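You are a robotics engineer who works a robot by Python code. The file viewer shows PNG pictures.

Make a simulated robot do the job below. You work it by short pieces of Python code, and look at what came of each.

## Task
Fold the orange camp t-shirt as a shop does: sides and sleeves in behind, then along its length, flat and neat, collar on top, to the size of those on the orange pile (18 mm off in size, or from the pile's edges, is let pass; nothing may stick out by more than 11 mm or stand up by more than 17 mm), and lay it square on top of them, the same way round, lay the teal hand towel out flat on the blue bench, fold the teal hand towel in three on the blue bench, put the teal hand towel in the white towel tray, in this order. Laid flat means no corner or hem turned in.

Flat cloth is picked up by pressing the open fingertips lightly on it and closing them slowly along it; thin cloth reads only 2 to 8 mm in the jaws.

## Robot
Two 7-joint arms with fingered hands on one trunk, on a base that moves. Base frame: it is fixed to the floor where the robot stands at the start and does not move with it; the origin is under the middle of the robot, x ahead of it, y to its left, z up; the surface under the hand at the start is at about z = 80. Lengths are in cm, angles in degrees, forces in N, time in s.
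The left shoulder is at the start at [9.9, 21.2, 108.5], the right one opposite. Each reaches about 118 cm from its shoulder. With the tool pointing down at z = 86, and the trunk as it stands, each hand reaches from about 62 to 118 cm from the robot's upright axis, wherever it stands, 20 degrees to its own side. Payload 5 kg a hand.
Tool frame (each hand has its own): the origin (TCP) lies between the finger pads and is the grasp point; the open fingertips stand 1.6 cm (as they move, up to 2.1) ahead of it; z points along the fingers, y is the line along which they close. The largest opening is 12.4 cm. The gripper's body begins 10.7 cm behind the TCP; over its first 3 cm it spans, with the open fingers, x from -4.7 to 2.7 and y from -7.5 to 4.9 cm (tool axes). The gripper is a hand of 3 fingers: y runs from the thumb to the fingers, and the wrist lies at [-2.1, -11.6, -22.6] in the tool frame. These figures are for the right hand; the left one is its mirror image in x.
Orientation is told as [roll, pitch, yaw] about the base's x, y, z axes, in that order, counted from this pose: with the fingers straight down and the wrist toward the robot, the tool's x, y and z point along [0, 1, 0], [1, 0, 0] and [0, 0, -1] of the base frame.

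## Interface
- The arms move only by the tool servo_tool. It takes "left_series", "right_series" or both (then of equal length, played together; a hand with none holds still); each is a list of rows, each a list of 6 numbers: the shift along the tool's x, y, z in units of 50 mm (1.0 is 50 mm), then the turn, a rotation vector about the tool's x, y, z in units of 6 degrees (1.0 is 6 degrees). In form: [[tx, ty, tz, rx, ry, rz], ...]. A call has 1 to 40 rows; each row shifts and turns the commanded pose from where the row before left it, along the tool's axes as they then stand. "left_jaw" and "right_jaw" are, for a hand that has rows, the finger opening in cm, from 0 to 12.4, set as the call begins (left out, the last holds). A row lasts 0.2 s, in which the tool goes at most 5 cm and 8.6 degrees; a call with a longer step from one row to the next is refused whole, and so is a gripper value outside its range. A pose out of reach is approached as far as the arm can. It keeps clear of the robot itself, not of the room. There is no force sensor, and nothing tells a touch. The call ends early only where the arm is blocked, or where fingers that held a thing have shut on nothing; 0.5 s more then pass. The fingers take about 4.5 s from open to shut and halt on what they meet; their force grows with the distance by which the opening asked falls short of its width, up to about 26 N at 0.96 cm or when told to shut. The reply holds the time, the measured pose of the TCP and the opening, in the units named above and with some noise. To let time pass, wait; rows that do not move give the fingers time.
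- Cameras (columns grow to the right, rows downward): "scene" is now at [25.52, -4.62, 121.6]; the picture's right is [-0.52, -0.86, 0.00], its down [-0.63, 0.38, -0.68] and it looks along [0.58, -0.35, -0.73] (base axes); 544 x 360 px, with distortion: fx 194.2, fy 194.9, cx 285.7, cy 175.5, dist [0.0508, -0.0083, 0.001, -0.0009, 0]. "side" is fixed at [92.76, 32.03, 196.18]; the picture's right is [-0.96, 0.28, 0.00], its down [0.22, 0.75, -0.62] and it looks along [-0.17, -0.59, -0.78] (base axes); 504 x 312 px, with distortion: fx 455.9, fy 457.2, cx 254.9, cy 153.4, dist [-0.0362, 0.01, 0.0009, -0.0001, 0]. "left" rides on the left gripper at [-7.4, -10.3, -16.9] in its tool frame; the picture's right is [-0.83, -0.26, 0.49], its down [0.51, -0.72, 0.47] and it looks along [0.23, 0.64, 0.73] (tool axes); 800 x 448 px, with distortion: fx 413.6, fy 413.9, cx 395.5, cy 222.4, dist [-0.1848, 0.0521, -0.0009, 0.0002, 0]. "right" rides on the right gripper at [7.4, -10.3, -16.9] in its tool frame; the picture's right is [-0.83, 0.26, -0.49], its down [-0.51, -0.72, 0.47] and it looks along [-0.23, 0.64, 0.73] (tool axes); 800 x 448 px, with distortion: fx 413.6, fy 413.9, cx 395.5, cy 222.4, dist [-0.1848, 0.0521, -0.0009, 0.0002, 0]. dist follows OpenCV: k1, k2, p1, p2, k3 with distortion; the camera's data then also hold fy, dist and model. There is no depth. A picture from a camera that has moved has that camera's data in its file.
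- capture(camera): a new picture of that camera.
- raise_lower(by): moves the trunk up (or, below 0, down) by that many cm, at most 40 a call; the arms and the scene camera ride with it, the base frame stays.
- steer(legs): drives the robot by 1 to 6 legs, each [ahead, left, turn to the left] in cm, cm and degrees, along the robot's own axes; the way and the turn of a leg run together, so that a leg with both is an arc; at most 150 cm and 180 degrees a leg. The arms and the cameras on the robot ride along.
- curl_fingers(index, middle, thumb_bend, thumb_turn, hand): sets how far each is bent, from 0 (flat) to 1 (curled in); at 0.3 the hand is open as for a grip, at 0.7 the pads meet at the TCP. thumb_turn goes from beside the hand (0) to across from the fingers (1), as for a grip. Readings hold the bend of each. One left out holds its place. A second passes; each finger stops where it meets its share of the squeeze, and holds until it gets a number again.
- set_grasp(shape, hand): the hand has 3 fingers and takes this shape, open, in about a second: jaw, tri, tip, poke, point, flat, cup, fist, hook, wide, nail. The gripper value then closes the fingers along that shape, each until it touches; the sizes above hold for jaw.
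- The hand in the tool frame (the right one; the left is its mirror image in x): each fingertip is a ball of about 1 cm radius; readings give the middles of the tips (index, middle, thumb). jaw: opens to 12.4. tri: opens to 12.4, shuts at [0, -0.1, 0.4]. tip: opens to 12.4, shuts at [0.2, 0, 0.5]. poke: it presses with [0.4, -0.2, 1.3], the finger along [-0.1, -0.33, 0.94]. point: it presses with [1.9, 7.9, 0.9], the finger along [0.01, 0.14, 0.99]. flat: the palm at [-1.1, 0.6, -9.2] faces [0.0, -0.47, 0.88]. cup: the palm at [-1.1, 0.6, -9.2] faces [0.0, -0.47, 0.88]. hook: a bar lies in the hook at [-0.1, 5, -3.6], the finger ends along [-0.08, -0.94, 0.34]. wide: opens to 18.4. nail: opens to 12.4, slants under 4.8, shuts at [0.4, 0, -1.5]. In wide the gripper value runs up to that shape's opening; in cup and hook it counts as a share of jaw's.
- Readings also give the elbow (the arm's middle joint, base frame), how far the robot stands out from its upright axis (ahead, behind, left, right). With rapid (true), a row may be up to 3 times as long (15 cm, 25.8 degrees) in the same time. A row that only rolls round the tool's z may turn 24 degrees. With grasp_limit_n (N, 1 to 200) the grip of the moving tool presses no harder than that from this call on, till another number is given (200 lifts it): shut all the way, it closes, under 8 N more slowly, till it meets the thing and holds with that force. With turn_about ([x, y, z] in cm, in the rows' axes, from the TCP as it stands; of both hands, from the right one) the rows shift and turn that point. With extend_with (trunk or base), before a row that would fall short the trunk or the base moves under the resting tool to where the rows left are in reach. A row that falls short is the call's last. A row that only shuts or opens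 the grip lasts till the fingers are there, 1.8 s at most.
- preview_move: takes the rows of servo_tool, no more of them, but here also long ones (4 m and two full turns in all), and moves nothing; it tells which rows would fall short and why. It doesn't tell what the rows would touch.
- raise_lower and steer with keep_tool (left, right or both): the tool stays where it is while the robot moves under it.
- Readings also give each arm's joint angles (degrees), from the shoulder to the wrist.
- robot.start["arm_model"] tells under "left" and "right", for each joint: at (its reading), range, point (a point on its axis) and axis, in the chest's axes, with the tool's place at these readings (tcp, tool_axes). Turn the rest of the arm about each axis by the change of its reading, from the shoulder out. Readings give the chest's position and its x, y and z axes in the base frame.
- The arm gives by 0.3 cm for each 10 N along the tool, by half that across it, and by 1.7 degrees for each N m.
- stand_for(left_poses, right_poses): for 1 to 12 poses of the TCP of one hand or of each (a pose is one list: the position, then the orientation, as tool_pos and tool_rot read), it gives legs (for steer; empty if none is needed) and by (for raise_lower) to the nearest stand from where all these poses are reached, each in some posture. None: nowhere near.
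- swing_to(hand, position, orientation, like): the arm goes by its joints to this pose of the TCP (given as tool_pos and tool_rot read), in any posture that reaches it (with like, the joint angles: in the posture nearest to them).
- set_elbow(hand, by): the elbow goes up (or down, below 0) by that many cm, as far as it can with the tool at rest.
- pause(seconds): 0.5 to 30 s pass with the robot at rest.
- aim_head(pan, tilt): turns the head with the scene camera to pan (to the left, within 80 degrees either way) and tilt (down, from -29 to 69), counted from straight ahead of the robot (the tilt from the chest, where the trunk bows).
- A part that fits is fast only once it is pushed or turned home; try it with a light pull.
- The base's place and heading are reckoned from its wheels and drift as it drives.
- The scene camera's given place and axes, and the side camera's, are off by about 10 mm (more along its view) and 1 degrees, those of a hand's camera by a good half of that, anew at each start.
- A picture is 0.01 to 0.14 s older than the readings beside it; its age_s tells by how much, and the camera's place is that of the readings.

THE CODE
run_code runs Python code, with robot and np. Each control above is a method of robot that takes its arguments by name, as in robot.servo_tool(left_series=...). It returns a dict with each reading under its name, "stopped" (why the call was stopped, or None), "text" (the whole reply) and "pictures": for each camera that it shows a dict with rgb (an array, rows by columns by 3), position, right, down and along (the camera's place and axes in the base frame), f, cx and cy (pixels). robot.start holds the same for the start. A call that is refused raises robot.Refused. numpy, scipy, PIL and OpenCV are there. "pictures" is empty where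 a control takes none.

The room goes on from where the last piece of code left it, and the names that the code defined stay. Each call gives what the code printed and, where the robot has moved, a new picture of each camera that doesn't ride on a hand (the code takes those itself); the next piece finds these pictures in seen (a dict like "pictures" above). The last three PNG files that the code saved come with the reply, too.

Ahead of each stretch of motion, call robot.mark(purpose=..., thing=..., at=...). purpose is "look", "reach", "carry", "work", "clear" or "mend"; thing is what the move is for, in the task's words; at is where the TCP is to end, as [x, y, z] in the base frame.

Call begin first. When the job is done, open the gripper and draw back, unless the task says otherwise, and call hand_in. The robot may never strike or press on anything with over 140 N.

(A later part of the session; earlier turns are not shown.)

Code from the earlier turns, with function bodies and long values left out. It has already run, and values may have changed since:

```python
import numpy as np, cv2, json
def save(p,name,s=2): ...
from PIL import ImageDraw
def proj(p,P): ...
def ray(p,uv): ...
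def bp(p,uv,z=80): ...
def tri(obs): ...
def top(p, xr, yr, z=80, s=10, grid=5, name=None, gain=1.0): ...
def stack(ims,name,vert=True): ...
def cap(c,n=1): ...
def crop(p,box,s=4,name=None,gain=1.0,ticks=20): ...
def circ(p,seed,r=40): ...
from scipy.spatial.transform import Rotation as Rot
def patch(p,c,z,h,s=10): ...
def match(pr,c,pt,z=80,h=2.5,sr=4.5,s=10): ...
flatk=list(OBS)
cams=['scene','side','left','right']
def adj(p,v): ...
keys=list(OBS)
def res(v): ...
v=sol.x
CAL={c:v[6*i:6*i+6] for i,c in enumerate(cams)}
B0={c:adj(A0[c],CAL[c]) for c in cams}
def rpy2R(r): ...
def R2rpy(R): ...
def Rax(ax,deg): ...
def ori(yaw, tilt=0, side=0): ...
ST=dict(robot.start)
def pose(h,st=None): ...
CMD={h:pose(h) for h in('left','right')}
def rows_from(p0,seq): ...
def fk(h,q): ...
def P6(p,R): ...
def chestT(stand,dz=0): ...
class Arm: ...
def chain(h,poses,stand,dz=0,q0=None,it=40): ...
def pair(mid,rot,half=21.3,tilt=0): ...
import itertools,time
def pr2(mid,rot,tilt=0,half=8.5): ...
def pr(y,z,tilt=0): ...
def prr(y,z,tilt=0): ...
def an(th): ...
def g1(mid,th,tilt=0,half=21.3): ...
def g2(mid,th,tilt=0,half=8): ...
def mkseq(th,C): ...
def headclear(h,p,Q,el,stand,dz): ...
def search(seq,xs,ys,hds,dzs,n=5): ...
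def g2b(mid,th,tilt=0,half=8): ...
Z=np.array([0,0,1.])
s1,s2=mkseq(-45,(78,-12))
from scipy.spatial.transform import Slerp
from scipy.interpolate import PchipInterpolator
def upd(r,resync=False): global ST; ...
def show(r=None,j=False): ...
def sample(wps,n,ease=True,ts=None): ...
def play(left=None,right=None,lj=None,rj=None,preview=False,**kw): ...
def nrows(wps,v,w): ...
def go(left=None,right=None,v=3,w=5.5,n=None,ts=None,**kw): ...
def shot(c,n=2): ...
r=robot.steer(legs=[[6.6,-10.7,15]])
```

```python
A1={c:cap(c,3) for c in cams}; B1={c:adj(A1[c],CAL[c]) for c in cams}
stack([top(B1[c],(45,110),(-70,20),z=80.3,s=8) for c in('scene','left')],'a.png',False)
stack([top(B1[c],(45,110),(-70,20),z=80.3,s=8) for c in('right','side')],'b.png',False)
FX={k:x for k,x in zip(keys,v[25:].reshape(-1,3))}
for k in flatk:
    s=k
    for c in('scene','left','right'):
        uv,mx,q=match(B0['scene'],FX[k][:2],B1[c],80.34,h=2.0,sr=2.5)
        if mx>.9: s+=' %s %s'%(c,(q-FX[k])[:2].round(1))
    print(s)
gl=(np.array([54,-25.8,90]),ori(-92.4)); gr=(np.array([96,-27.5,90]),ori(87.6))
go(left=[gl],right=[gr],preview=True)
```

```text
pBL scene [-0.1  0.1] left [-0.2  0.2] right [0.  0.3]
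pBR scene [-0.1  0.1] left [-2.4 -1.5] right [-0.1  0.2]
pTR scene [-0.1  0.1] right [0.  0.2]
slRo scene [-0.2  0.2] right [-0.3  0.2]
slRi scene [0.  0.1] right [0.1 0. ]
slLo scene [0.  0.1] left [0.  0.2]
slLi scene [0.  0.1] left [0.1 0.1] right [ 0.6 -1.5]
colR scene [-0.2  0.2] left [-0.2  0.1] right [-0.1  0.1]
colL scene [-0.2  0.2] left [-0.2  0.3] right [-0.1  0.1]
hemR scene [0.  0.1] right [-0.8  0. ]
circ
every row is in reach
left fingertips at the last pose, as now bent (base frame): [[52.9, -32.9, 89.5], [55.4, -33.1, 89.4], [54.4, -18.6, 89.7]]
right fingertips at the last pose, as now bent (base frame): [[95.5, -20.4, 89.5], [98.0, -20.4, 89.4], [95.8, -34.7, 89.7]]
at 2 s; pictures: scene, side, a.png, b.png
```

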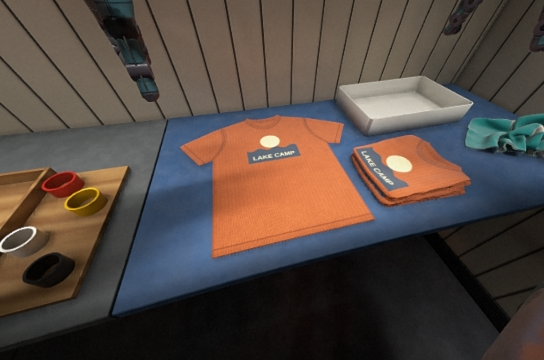

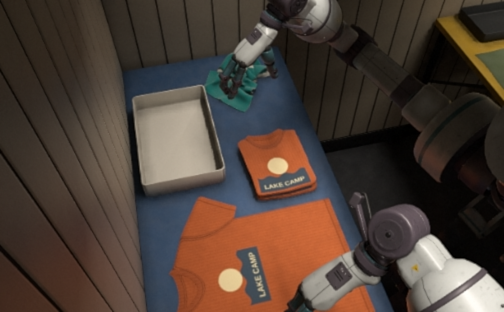

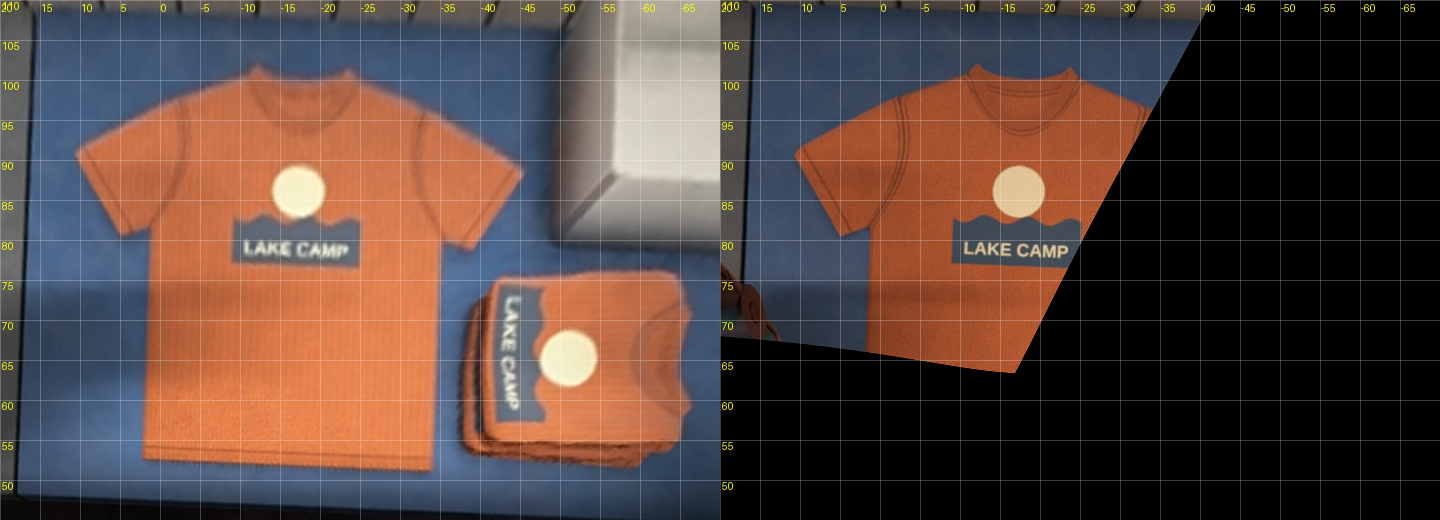

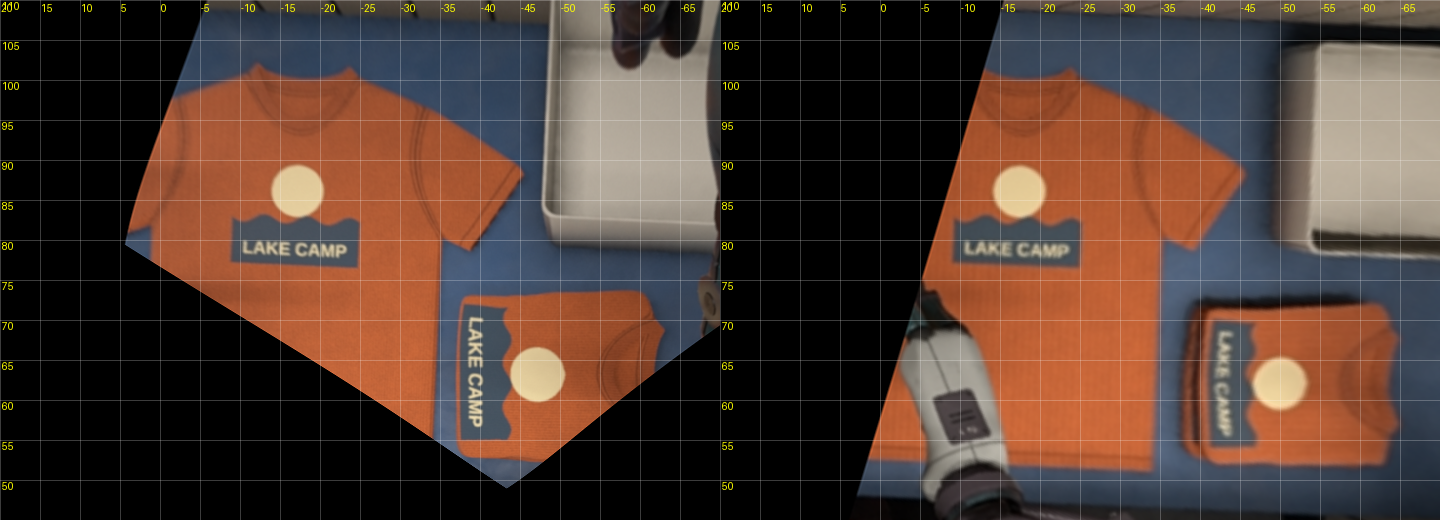

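```python
gl=(np.array([53.5,-25.8,86]),ori(-92.4)); gr=(np.array([95.8,-27.55,86]),ori(87.6))
r=go(left=[(np.array([57,-20,96]),ori(-70)),gl],right=[(np.array([91,-33,98]),ori(72)),gr],lj=4.5,rj=4.5)
show(j=True); print(r['left_fingertips'],r['right_fingertips'],r['chest position'])
B2={c:shot(c) for c in cams}
def tips(h,r=None):
    r=r or ST;p,R=pose(h,r); return np.array(r[h+'_fingertips'])@R.T+p
def mark_pts(p,pts,s=1.5,name=None,gain=1.3,rad=1.0,box=None):
    box=box or (0,0,p['rgb'].shape[1],p['rgb'].shape[0]); I=crop(p,box,s,None,gain,ticks=50 if s<3 else 20);D=ImageDraw.Draw(I)
    for X in pts:
        u=(proj(p,X)-box[:2])*s; rr=max(2,rad*p['f']/np.linalg.norm(np.array(X)-p['position'])*s); D.ellipse([u[0]-rr,u[1]-rr,u[0]+rr,u[1]+rr],outline='lime')
    if name:I.save(name)
    return I
stack([mark_pts(B2[h],tips(h)) for h in('left','right')],'a.png')
stack([top(B2['left'],(45,75),(-45,-10),z=80.3,s=18,grid=2),top(B2['right'],(80,110),(-45,-10),z=80.3,s=18,grid=2)],'b.png',False)
```

```text
t 6.2 stopped None
left [53.67, -25.86, 85.87] [-0.1, 0.2, -92.4] w 4.41 err [ 0.17 -0.06 -0.13] 0.2 [0.55, 0.56, 0.56, 1.0] ([118.6, 9.0, -83.9, 119.9, 84.0, -61.3, 3.3], [56.8, 29.39, 102.61])
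right [95.89, -27.58, 85.81] [0.3, 0.0, 87.7] w 4.55 err [ 0.09 -0.03 -0.19] 0.3 [0.56, 0.55, 0.56, 1.0] ([-40.6, 119.7, 69.8, 78.8, 131.8, -64.5, -65.7], [58.49, -59.28, 113.4])
[[-0.8, 3.25, 0.51], [1.46, 3.19, 0.53], [0.03, -3.24, 0.39]] [[0.81, 3.18, 0.51], [-1.54, 3.13, 0.53], [0.15, -3.35, 0.39]] [15.86, -7.47, 109.72]
at 6 s; pictures: scene, side, a.png, b.png
```

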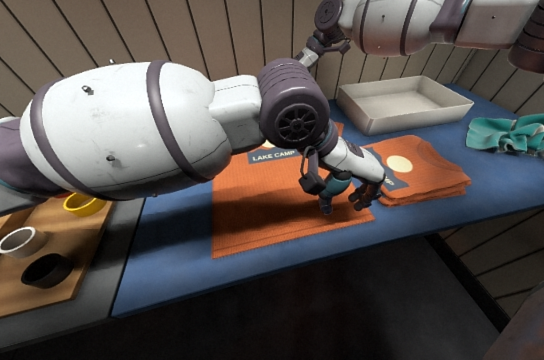

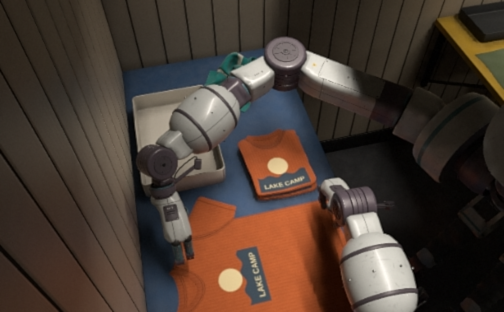

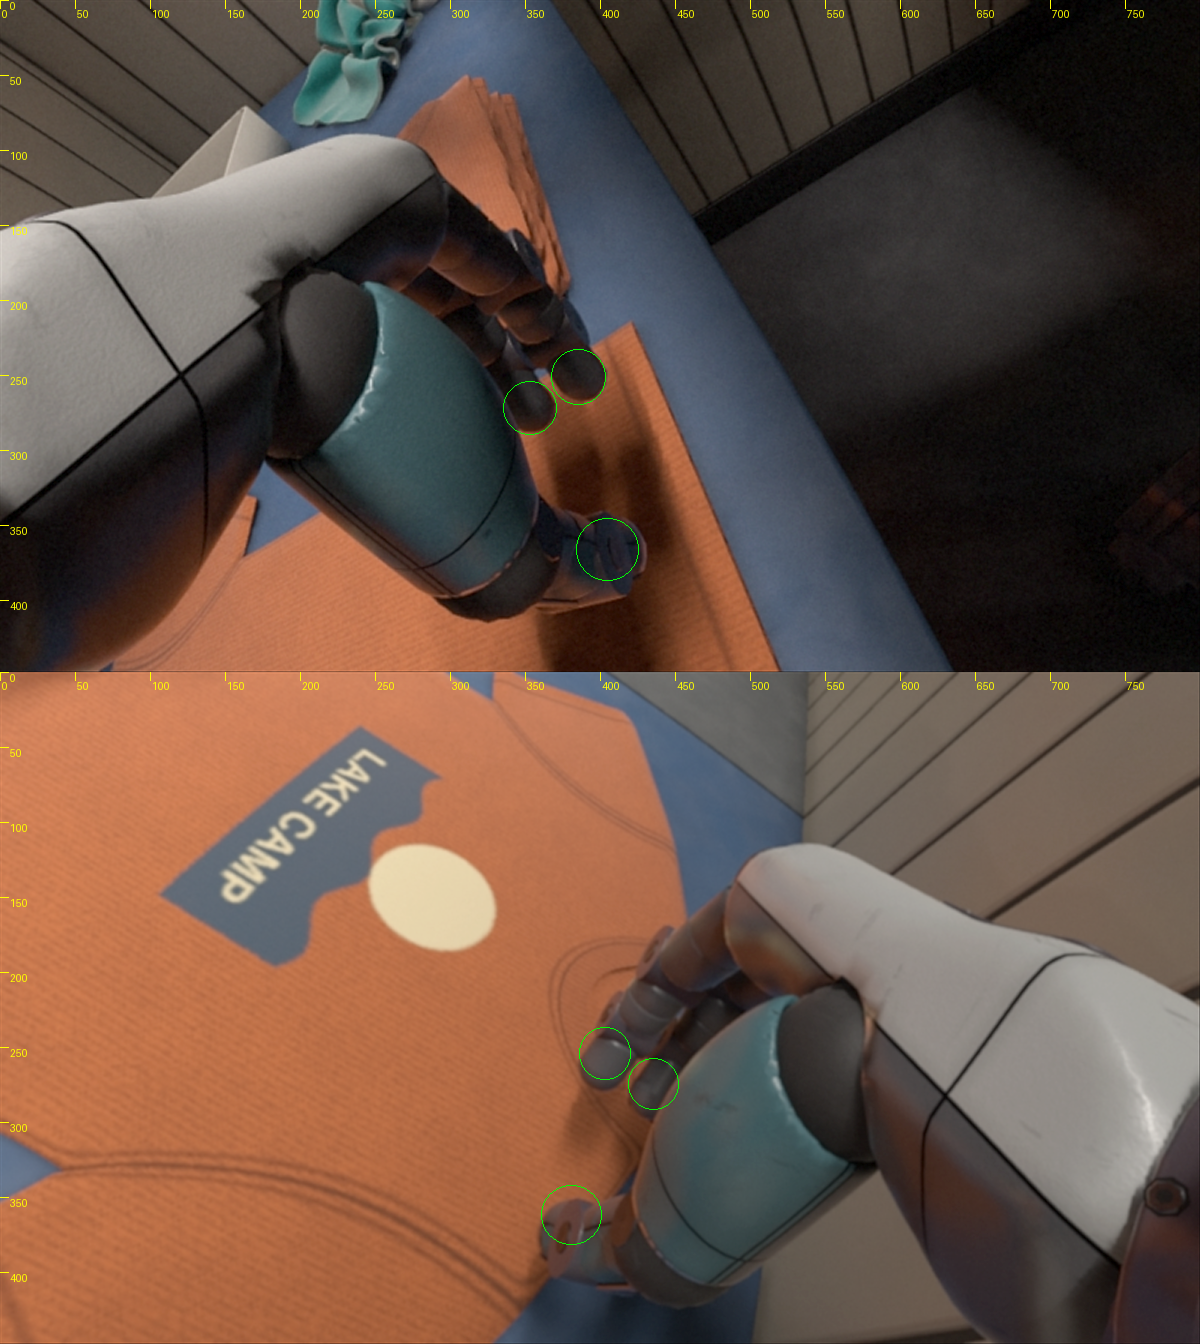

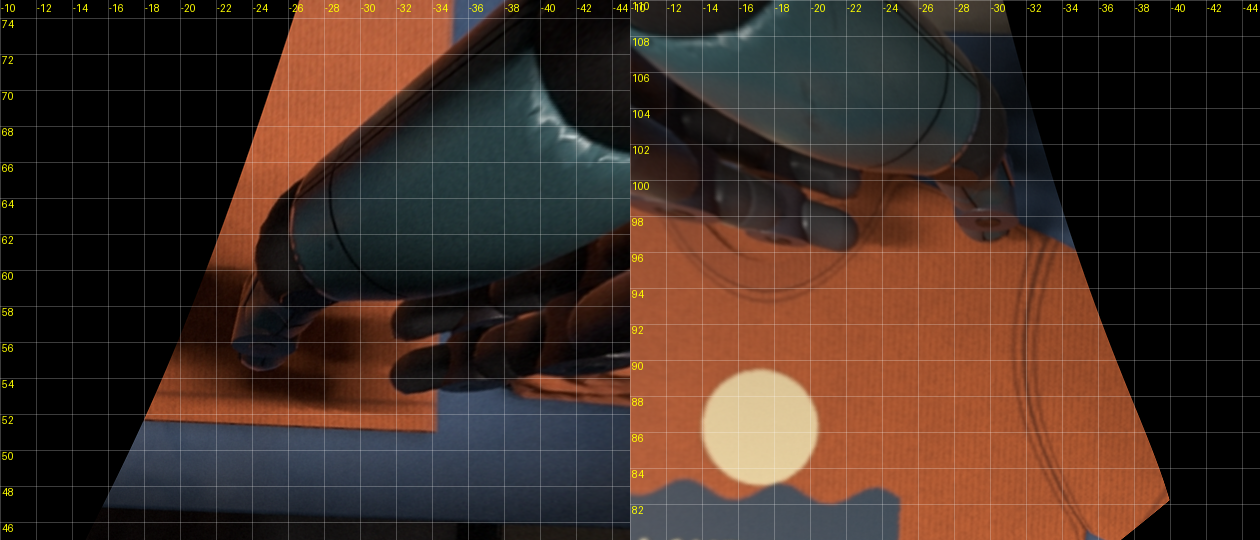

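```python
def down(z,n=2,hands=('left','right')):
    z=z if isinstance(z,dict) else {h:z for h in hands}
    return go(**{h:[(np.r_[CMD[h][0][:2],z[h]],CMD[h][1])] for h in z},n=n)
def brief(r=None):
    r=r or ST
    print(' | '.join('%s z%.2f e%s rot%s w%.2f tz%s'%(h[0],CMD[h][0][2],(pose(h,r)[0]-CMD[h][0]).round(2),r[h+'_tool_rot'],r[h+'_grip_width'],tips(h,r)[:,2].round(2)) for h in('left','right')))
down(82.7,4); brief()
for z in(82.3,82.0,81.7):
    down(z,1); brief()
```

```text
l z82.70 e[ 0.13 -0.06 -0.08] rot[-0.1, 0.2, -92.3] w4.41 tz[82.1  82.08 82.24] | r z82.70 e[ 0.09 -0.03 -0.14] rot[0.3, 0.0, 87.7] w4.55 tz[82.05 82.02 82.17]
l z82.30 e[ 0.11 -0.04 -0.08] rot[-0.1, 0.2, -92.3] w4.41 tz[81.7  81.68 81.84] | r z82.30 e[ 0.1  -0.03 -0.16] rot[0.3, 0.0, 87.7] w4.55 tz[81.63 81.6  81.75]
l z82.00 e[ 0.08 -0.05 -0.02] rot[-0.1, 0.1, -92.3] w4.41 tz[81.47 81.44 81.6 ] | r z82.00 e[ 0.05 -0.02 -0.07] rot[0.2, 0.0, 87.7] w4.51 tz[81.42 81.39 81.54]
l z81.70 e[ 0.05 -0.08  0.17] rot[0.0, 0.0, -92.3] w4.44 tz[81.36 81.34 81.48] | r z81.70 e[0.05 0.01 0.19] rot[0.0, 0.1, 87.7] w4.55 tz[81.37 81.35 81.51]
at 9 s; pictures: scene, side
```

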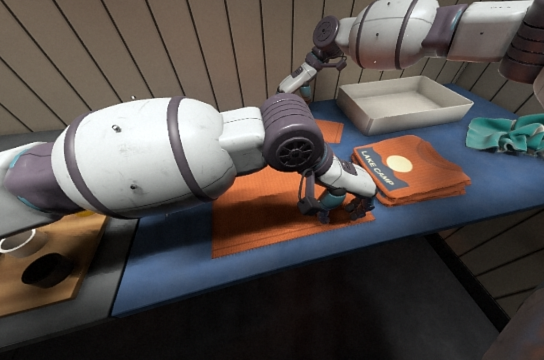

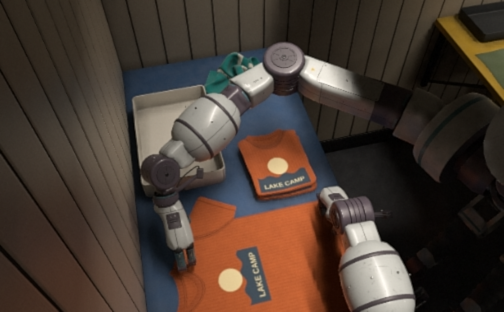

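```python
robot.mark(purpose='work',thing='orange camp t-shirt',at=[95.8,-27.55,81.7])
pl=(np.array([53.5,-25.8,81.68]),ori(-92.4,-1.2)); pr_=(np.array([95.8,-27.55,81.72]),ori(87.6,-1.2))
play(left=[pl],right=[pr_]); brief()
r=play(left=[pl]*9,right=[pr_]*9,lj=0,rj=0); brief(); show()
B3={c:shot(c) for c in cams}
stack([crop(B3['left'],(200,120,600,448),2.5,gain=1.4),crop(B3['right'],(200,120,600,448),2.5,gain=1.4)],'a.png',False)
stack([crop(B3['scene'],(160,80,440,280),3.5,gain=1.2),crop(B3['side'],(130,150,410,312),3.5,gain=1.2)],'b.png')
```

```text
l z81.68 e[ 0.03 -0.03  0.19] rot[-0.1, -0.9, -92.2] w4.48 tz[81.45 81.39 81.37] | r z81.72 e[ 0.08 -0.03  0.21] rot[0.2, -0.8, 87.6] w4.44 tz[81.36 81.44 81.62]
l z81.68 e[ 0.02 -0.1   0.22] rot[-0.2, -1.1, -92.3] w0.00 tz[81.4  81.53 81.44] | r z81.72 e[-0.01  0.03  0.22] rot[0.0, -1.2, 87.7] w0.00 tz[81.38 81.51 81.54]
t 13.9 stopped None
left [53.52, -25.9, 81.9] [-0.2, -1.1, -92.3] w 0.0 err [ 0.02 -0.1   0.22] 0.2 [0.69, 0.72, 0.7, 1.0] 
right [95.79, -27.52, 81.94] [0.0, -1.2, 87.7] w 0.0 err [-0.01  0.03  0.22] 0.1 [0.7, 0.71, 0.69, 1.0]
at 14 s; pictures: scene, side, a.png, b.png
```

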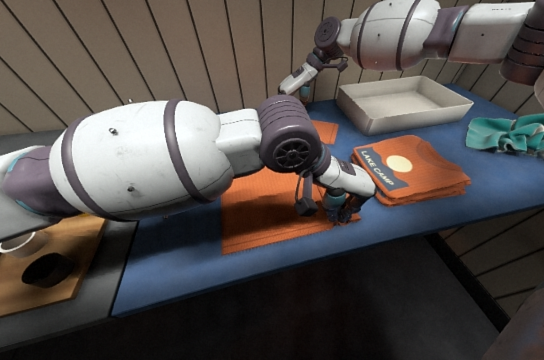

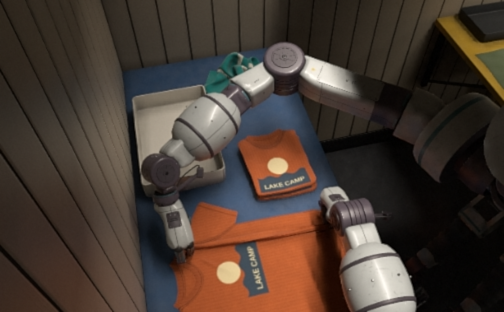

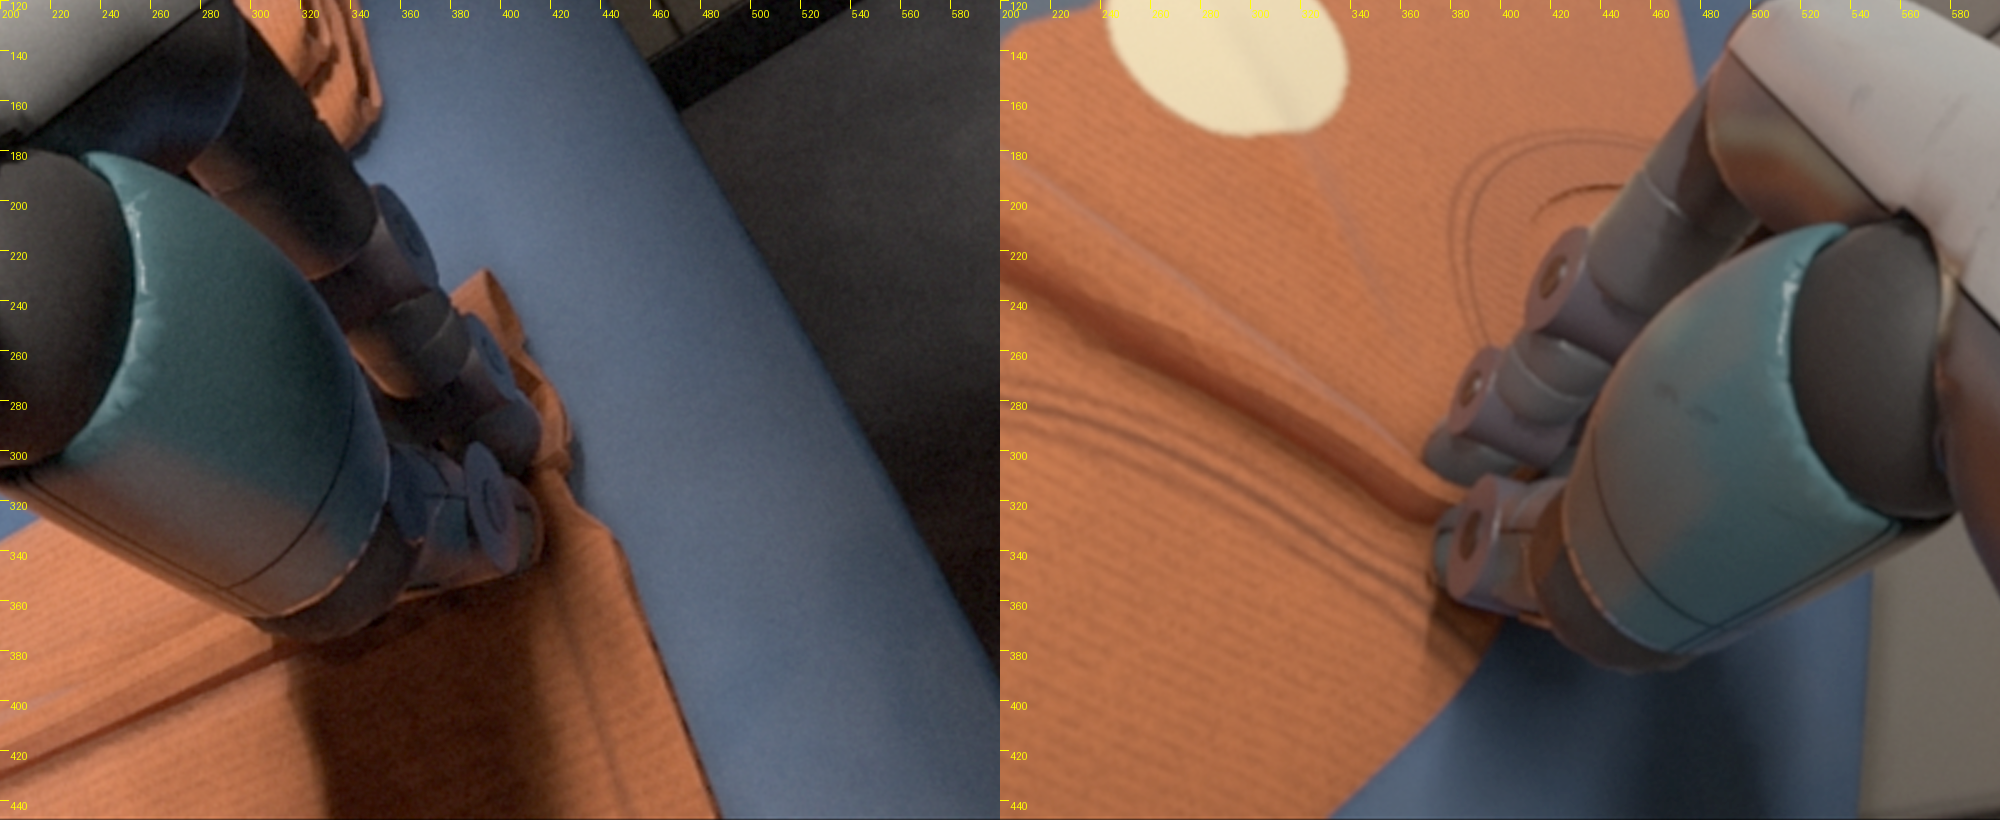

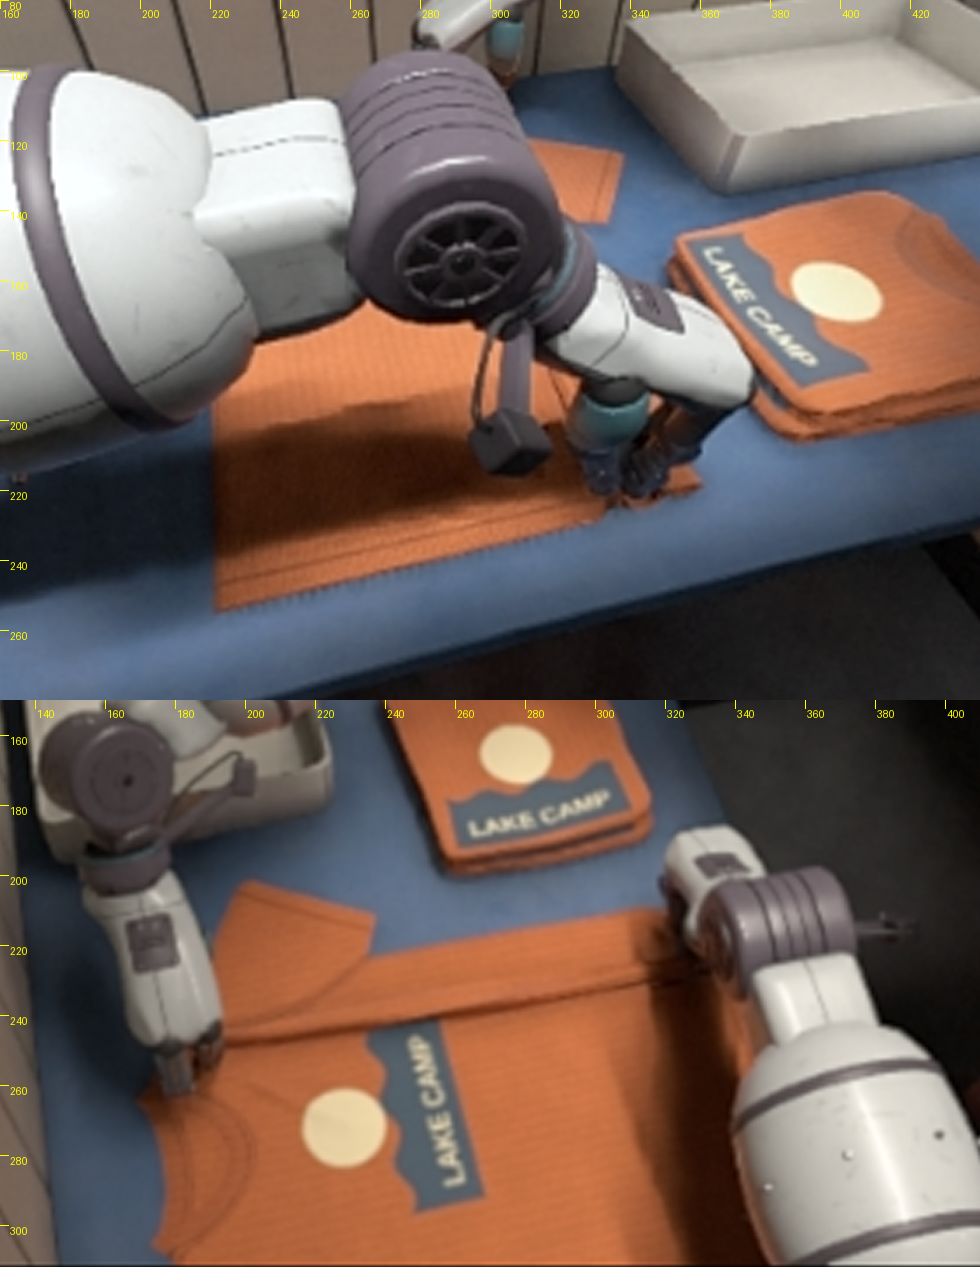

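```python
def G1(mid,th,tilt=0,half=21.17):
    a,n=an(th); mid=np.array(mid,float); return (mid-half*a,ori(-90+th,tilt)),(mid+half*a,ori(90+th,-tilt))
def path2(fn,wps,n,ts=None,ease=True):
    W=np.array(wps,float); ts=np.linspace(0,1,len(W)) if ts is None else np.array(ts,float)/ts[-1]
    u=np.arange(1,n+1)/n
    if ease: u=0.45*u+0.55*(3*u**2-2*u**3)
    X=PchipInterpolator(ts,W)(np.clip(u,0,1)); s=[fn(x[:3],*x[3:]) for x in X]
    return dict(left=[a for a,b in s],right=[b for a,b in s])
robot.mark(purpose='work',thing='orange camp t-shirt',at=[84,-31,121])
r=play(**path2(G1,[[74.65,-26.67,81.7,-2.4,0],[74.65,-24.5,94,-4,0]],9)); show()
B4={c:shot(c) for c in cams}
stack([crop(B4['left'],(0,0,800,448),1.3,gain=1.4,ticks=50),crop(B4['right'],(0,0,800,448),1.3,gain=1.4,ticks=50)],'a.png')
stack([crop(B4['scene'],(160,60,440,280),3.5,gain=1.2),crop(B4['side'],(130,150,410,312),3.5,gain=1.2)],'b.png')
```

```text
t 16.1 stopped None
left [53.63, -23.06, 93.93] [-0.1, 0.1, -93.8] w 0.0 err [ 0.1  -0.04 -0.07] 0.2 [0.69, 0.72, 0.7, 1.0] 
right [95.83, -25.97, 93.93] [0.1, 0.1, 86.1] w 0.0 err [ 0.06  0.01 -0.07] 0.2 [0.7, 0.71, 0.69, 1.0]
at 17 s; pictures: scene, side, a.png, b.png
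```

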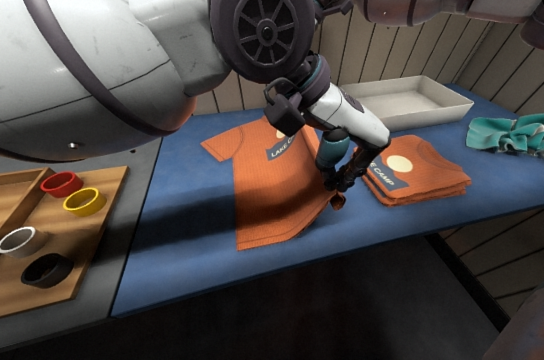

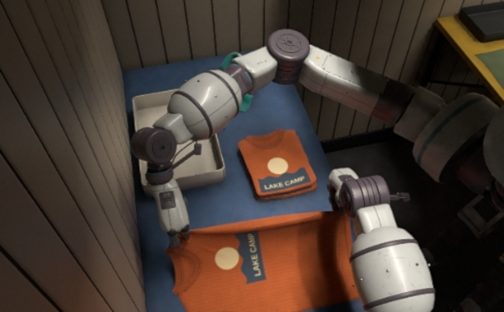

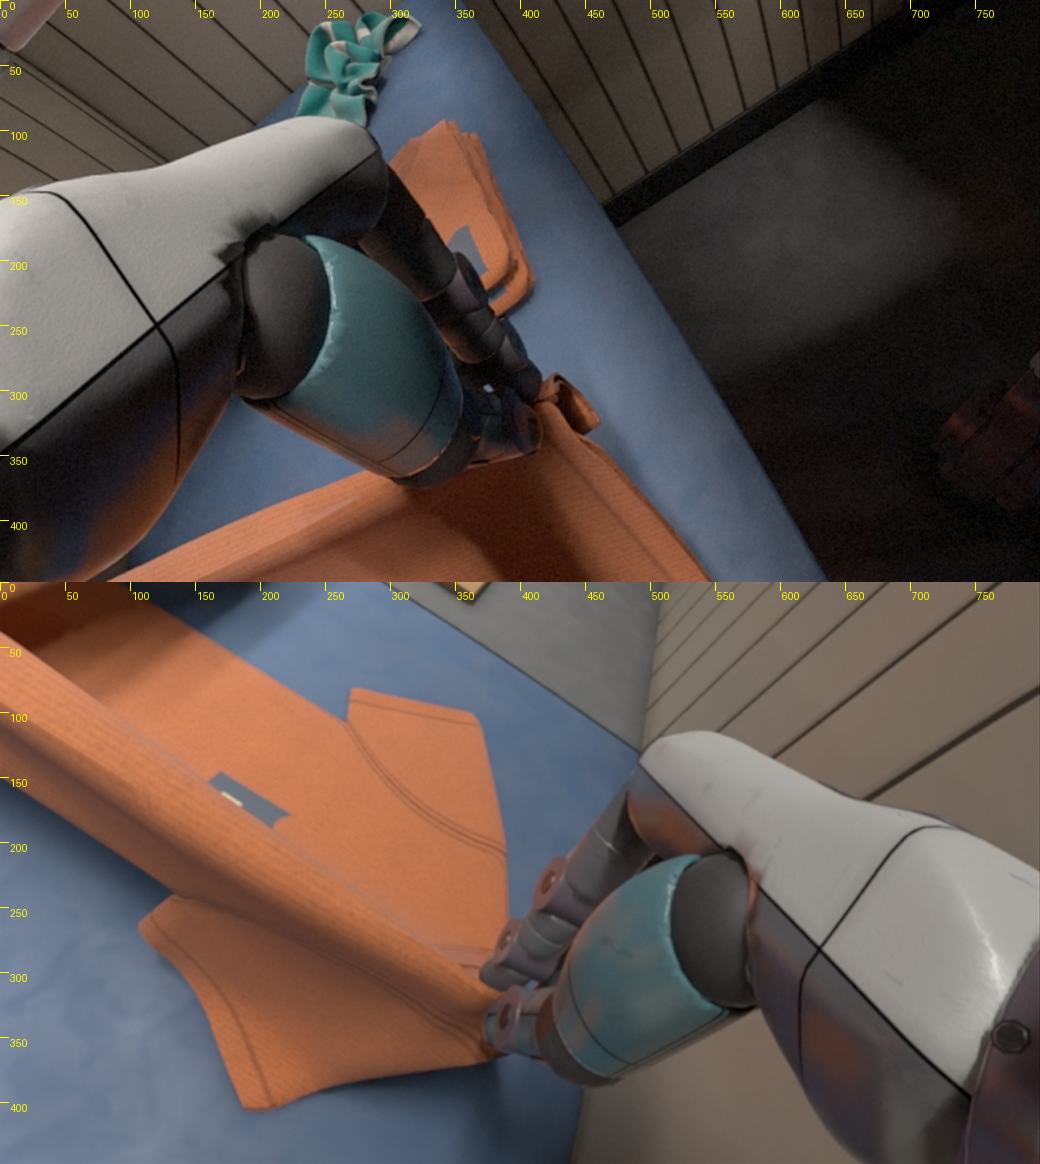

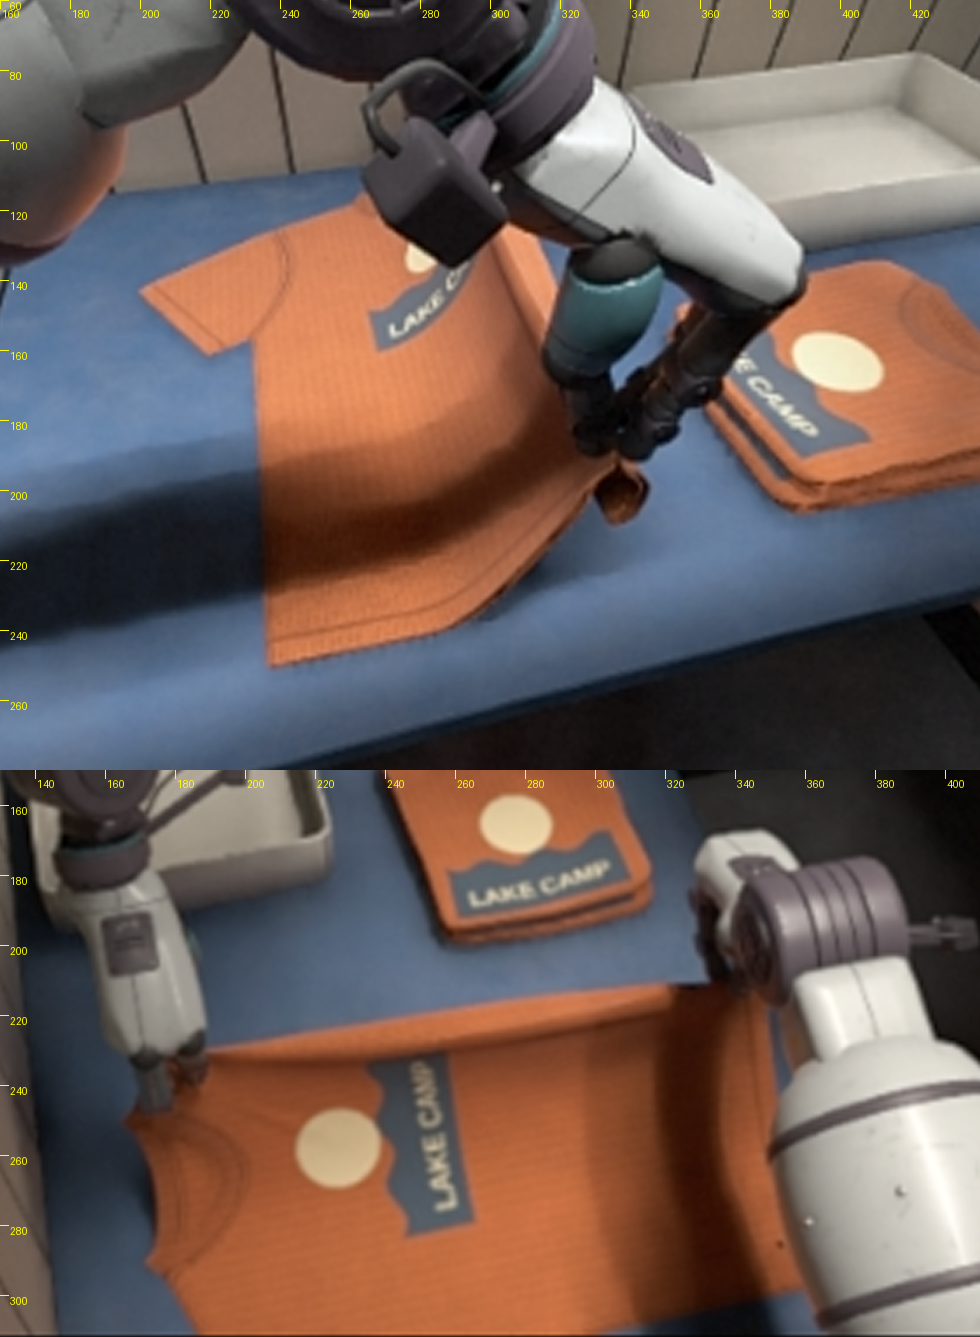

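```python
TH=-48; aS,nS=an(TH); CS=np.array([75.5,-10.5,0]); E=CS-1.9*aS-10*nS
def W1(n_,z,tilt=0): return list(E+n_*nS+z*Z)+[TH,tilt]
pp=path2(G1,[[74.65,-24.5,94,-4,0],[73,-20.5,108,-16,0],[69.5,-18,117,-33,0],W1(-1,120)],20,ts=[0,1,1.9,2.7])
full=path2(G1,[W1(-1,120),W1(23,100),W1(19,98),W1(2,83,20)],18)
r=play(left=pp['left']+full['left'],right=pp['right']+full['right'],preview=True)
if 'every row' in r['text']:
    r=play(**pp); show(j=True)
    robot.pause(seconds=0.5)
    B5={c:shot(c) for c in cams}
    stack([crop(B5['left'],(0,0,800,448),1.3,gain=1.4,ticks=50),crop(B5['right'],(0,0,800,448),1.3,gain=1.4,ticks=50)],'a.png')
    stack([crop(B5['scene'],(100,0,460,280),3,gain=1.2),crop(B5['side'],(110,110,470,312),3,gain=1.2)],'b.png')
```

```text
every row is in reach
left fingertips at the last pose, as now bent (base frame): [[53.6, 1.7, 82.4], [55.2, 0.2, 82.5], [55.3, 2.1, 83.0]]
right fingertips at the last pose, as now bent (base frame): [[82.2, -29.3, 82.5], [83.8, -31.1, 82.6], [81.7, -31.1, 82.0]]
t 21.1 stopped None
left [52.05, -0.81, 119.96] [0.0, 0.0, -138.0] w 0.0 err [ 0.16 -0.09 -0.04] 0.0 [0.69, 0.72, 0.7, 1.0] ([130.3, 19.3, -49.1, 106.1, 140.5, -104.5, -43.1], [52.79, 37.99, 114.0])
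right [80.28, -32.19, 119.87] [0.2, -0.1, 42.3] w 0.0 err [ 0.06 -0.01 -0.13] 0.4 [0.7, 0.71, 0.69, 1.0] ([-0.9, 106.1, 71.2, 104.1, 109.2, -80.4, 5.5], [45.02, -68.18, 120.9])
at 22 s; pictures: scene, side, a.png, b.png
```

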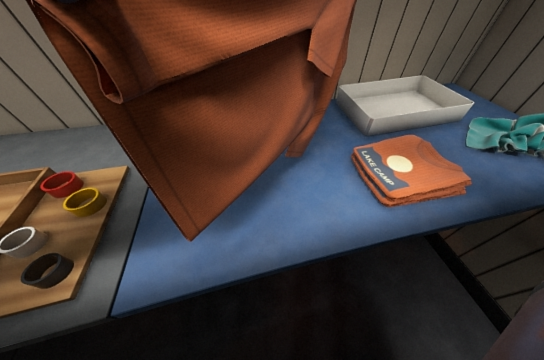

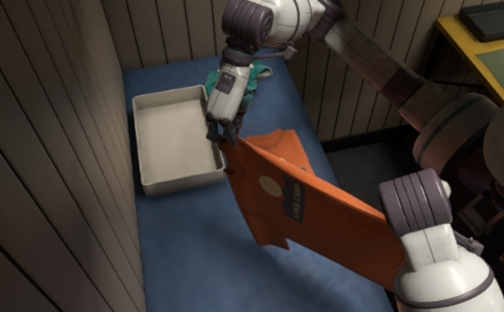

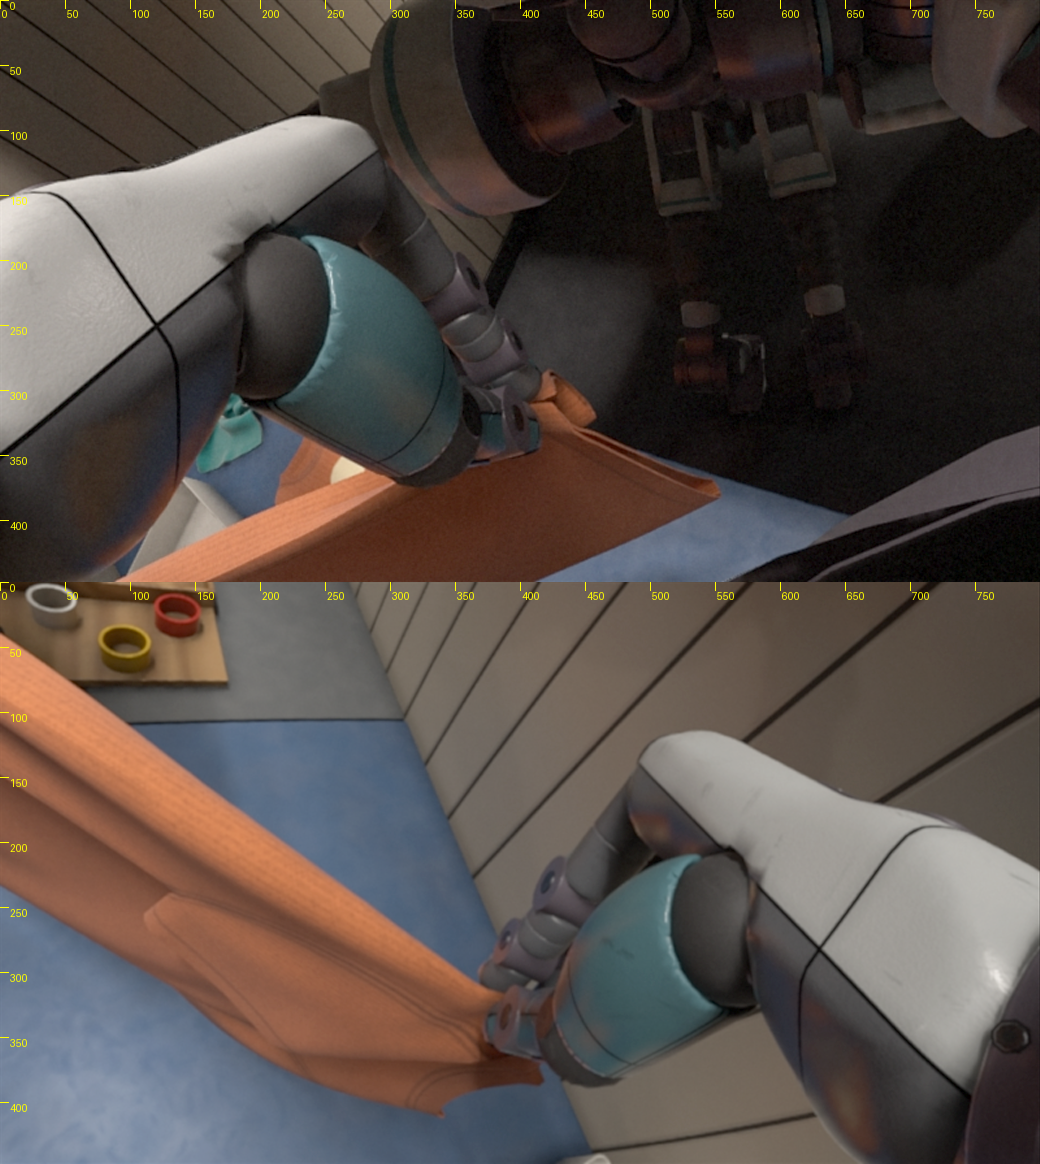

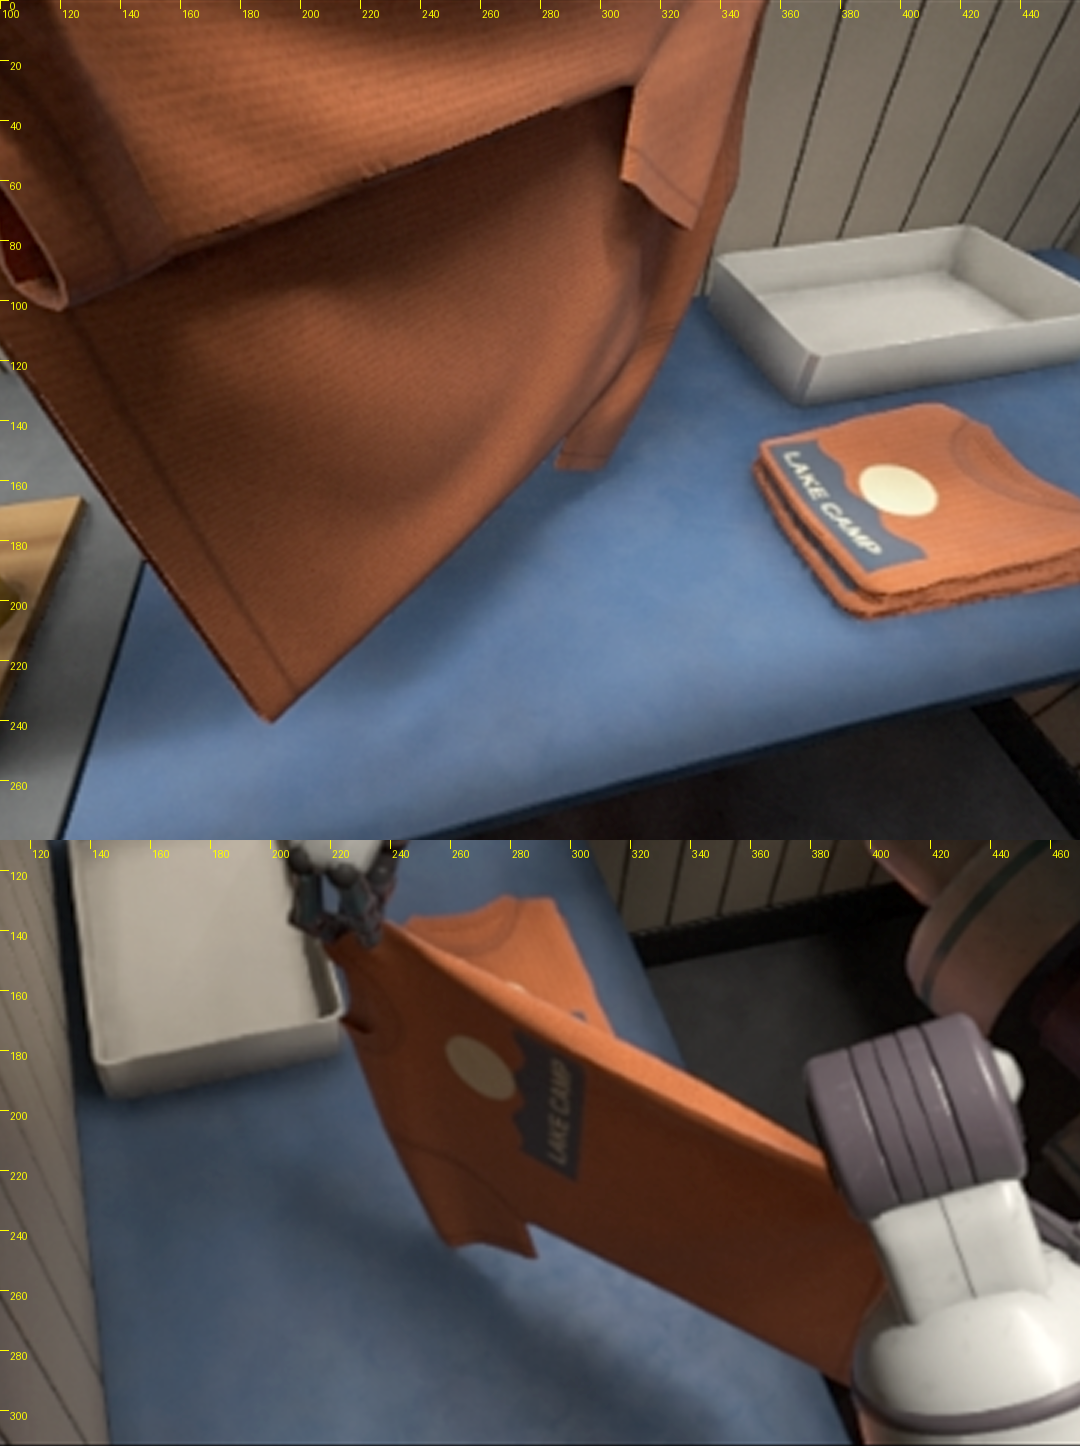

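```python
def loc(X): X=np.array(X); return np.array([(X-E)@aS,(X-E)@nS,X[2]]).round(1)
for nm,o in {'hem2':[('scene',(190,240.5)),('left',(553,379))],
 'sl2 in':[('scene',(285.5,156)),('side',(289,249.7))],'sl2 out':[('scene',(300,156.5)),('side',(260,246))],
 'arm2':[('scene',(287,146)),('side',(285.5,238))],
 'sl1 in':[('scene',(307,59.5)),('right',(111,256))],'sl1 out':[('scene',(331,76.5)),('right',(171,364))],
 'arm1':[('scene',(311,28)),('right',(131,240))],'flap hem':[('scene',(120,103)),('left',(455,328))]}.items():
    X,e=tri([(B5[c],uv) for c,uv in o]); print(nm,loc(X),e)
print(loc(CMD['left'][0]),loc(CMD['right'][0]))
crop(B5['scene'],(0,0,380,260),4,'a.png',gain=1.5)
crop(B5['left'],(340,240,600,448),5,'b.png',gain=1.5)
```

```text
hem2 [-24.1  -0.3  92.8] [0.11, 0.11]
sl2 in [ 3.5  0.7 87.5] [0.09, 0.09]
sl2 out [12.3  0.8 80.6] [0.02, 0.02]
arm2 [ 4.7  0.3 90.6] [0.65, 0.65]
sl1 in [  4.8  -2.7 109.1] [0.03, 0.03]
sl1 out [ 11.5  -5.4 104.7] [0.58, 0.58]
arm1 [  6.3  -2.3 112.8] [0.11, 0.11]
flap hem [-22.   -1.3 113. ] [0.06, 0.06]
[-21.2  -1.  120. ] [ 21.2  -1.  120. ]
at 22 s; pictures: a.png, b.png
```

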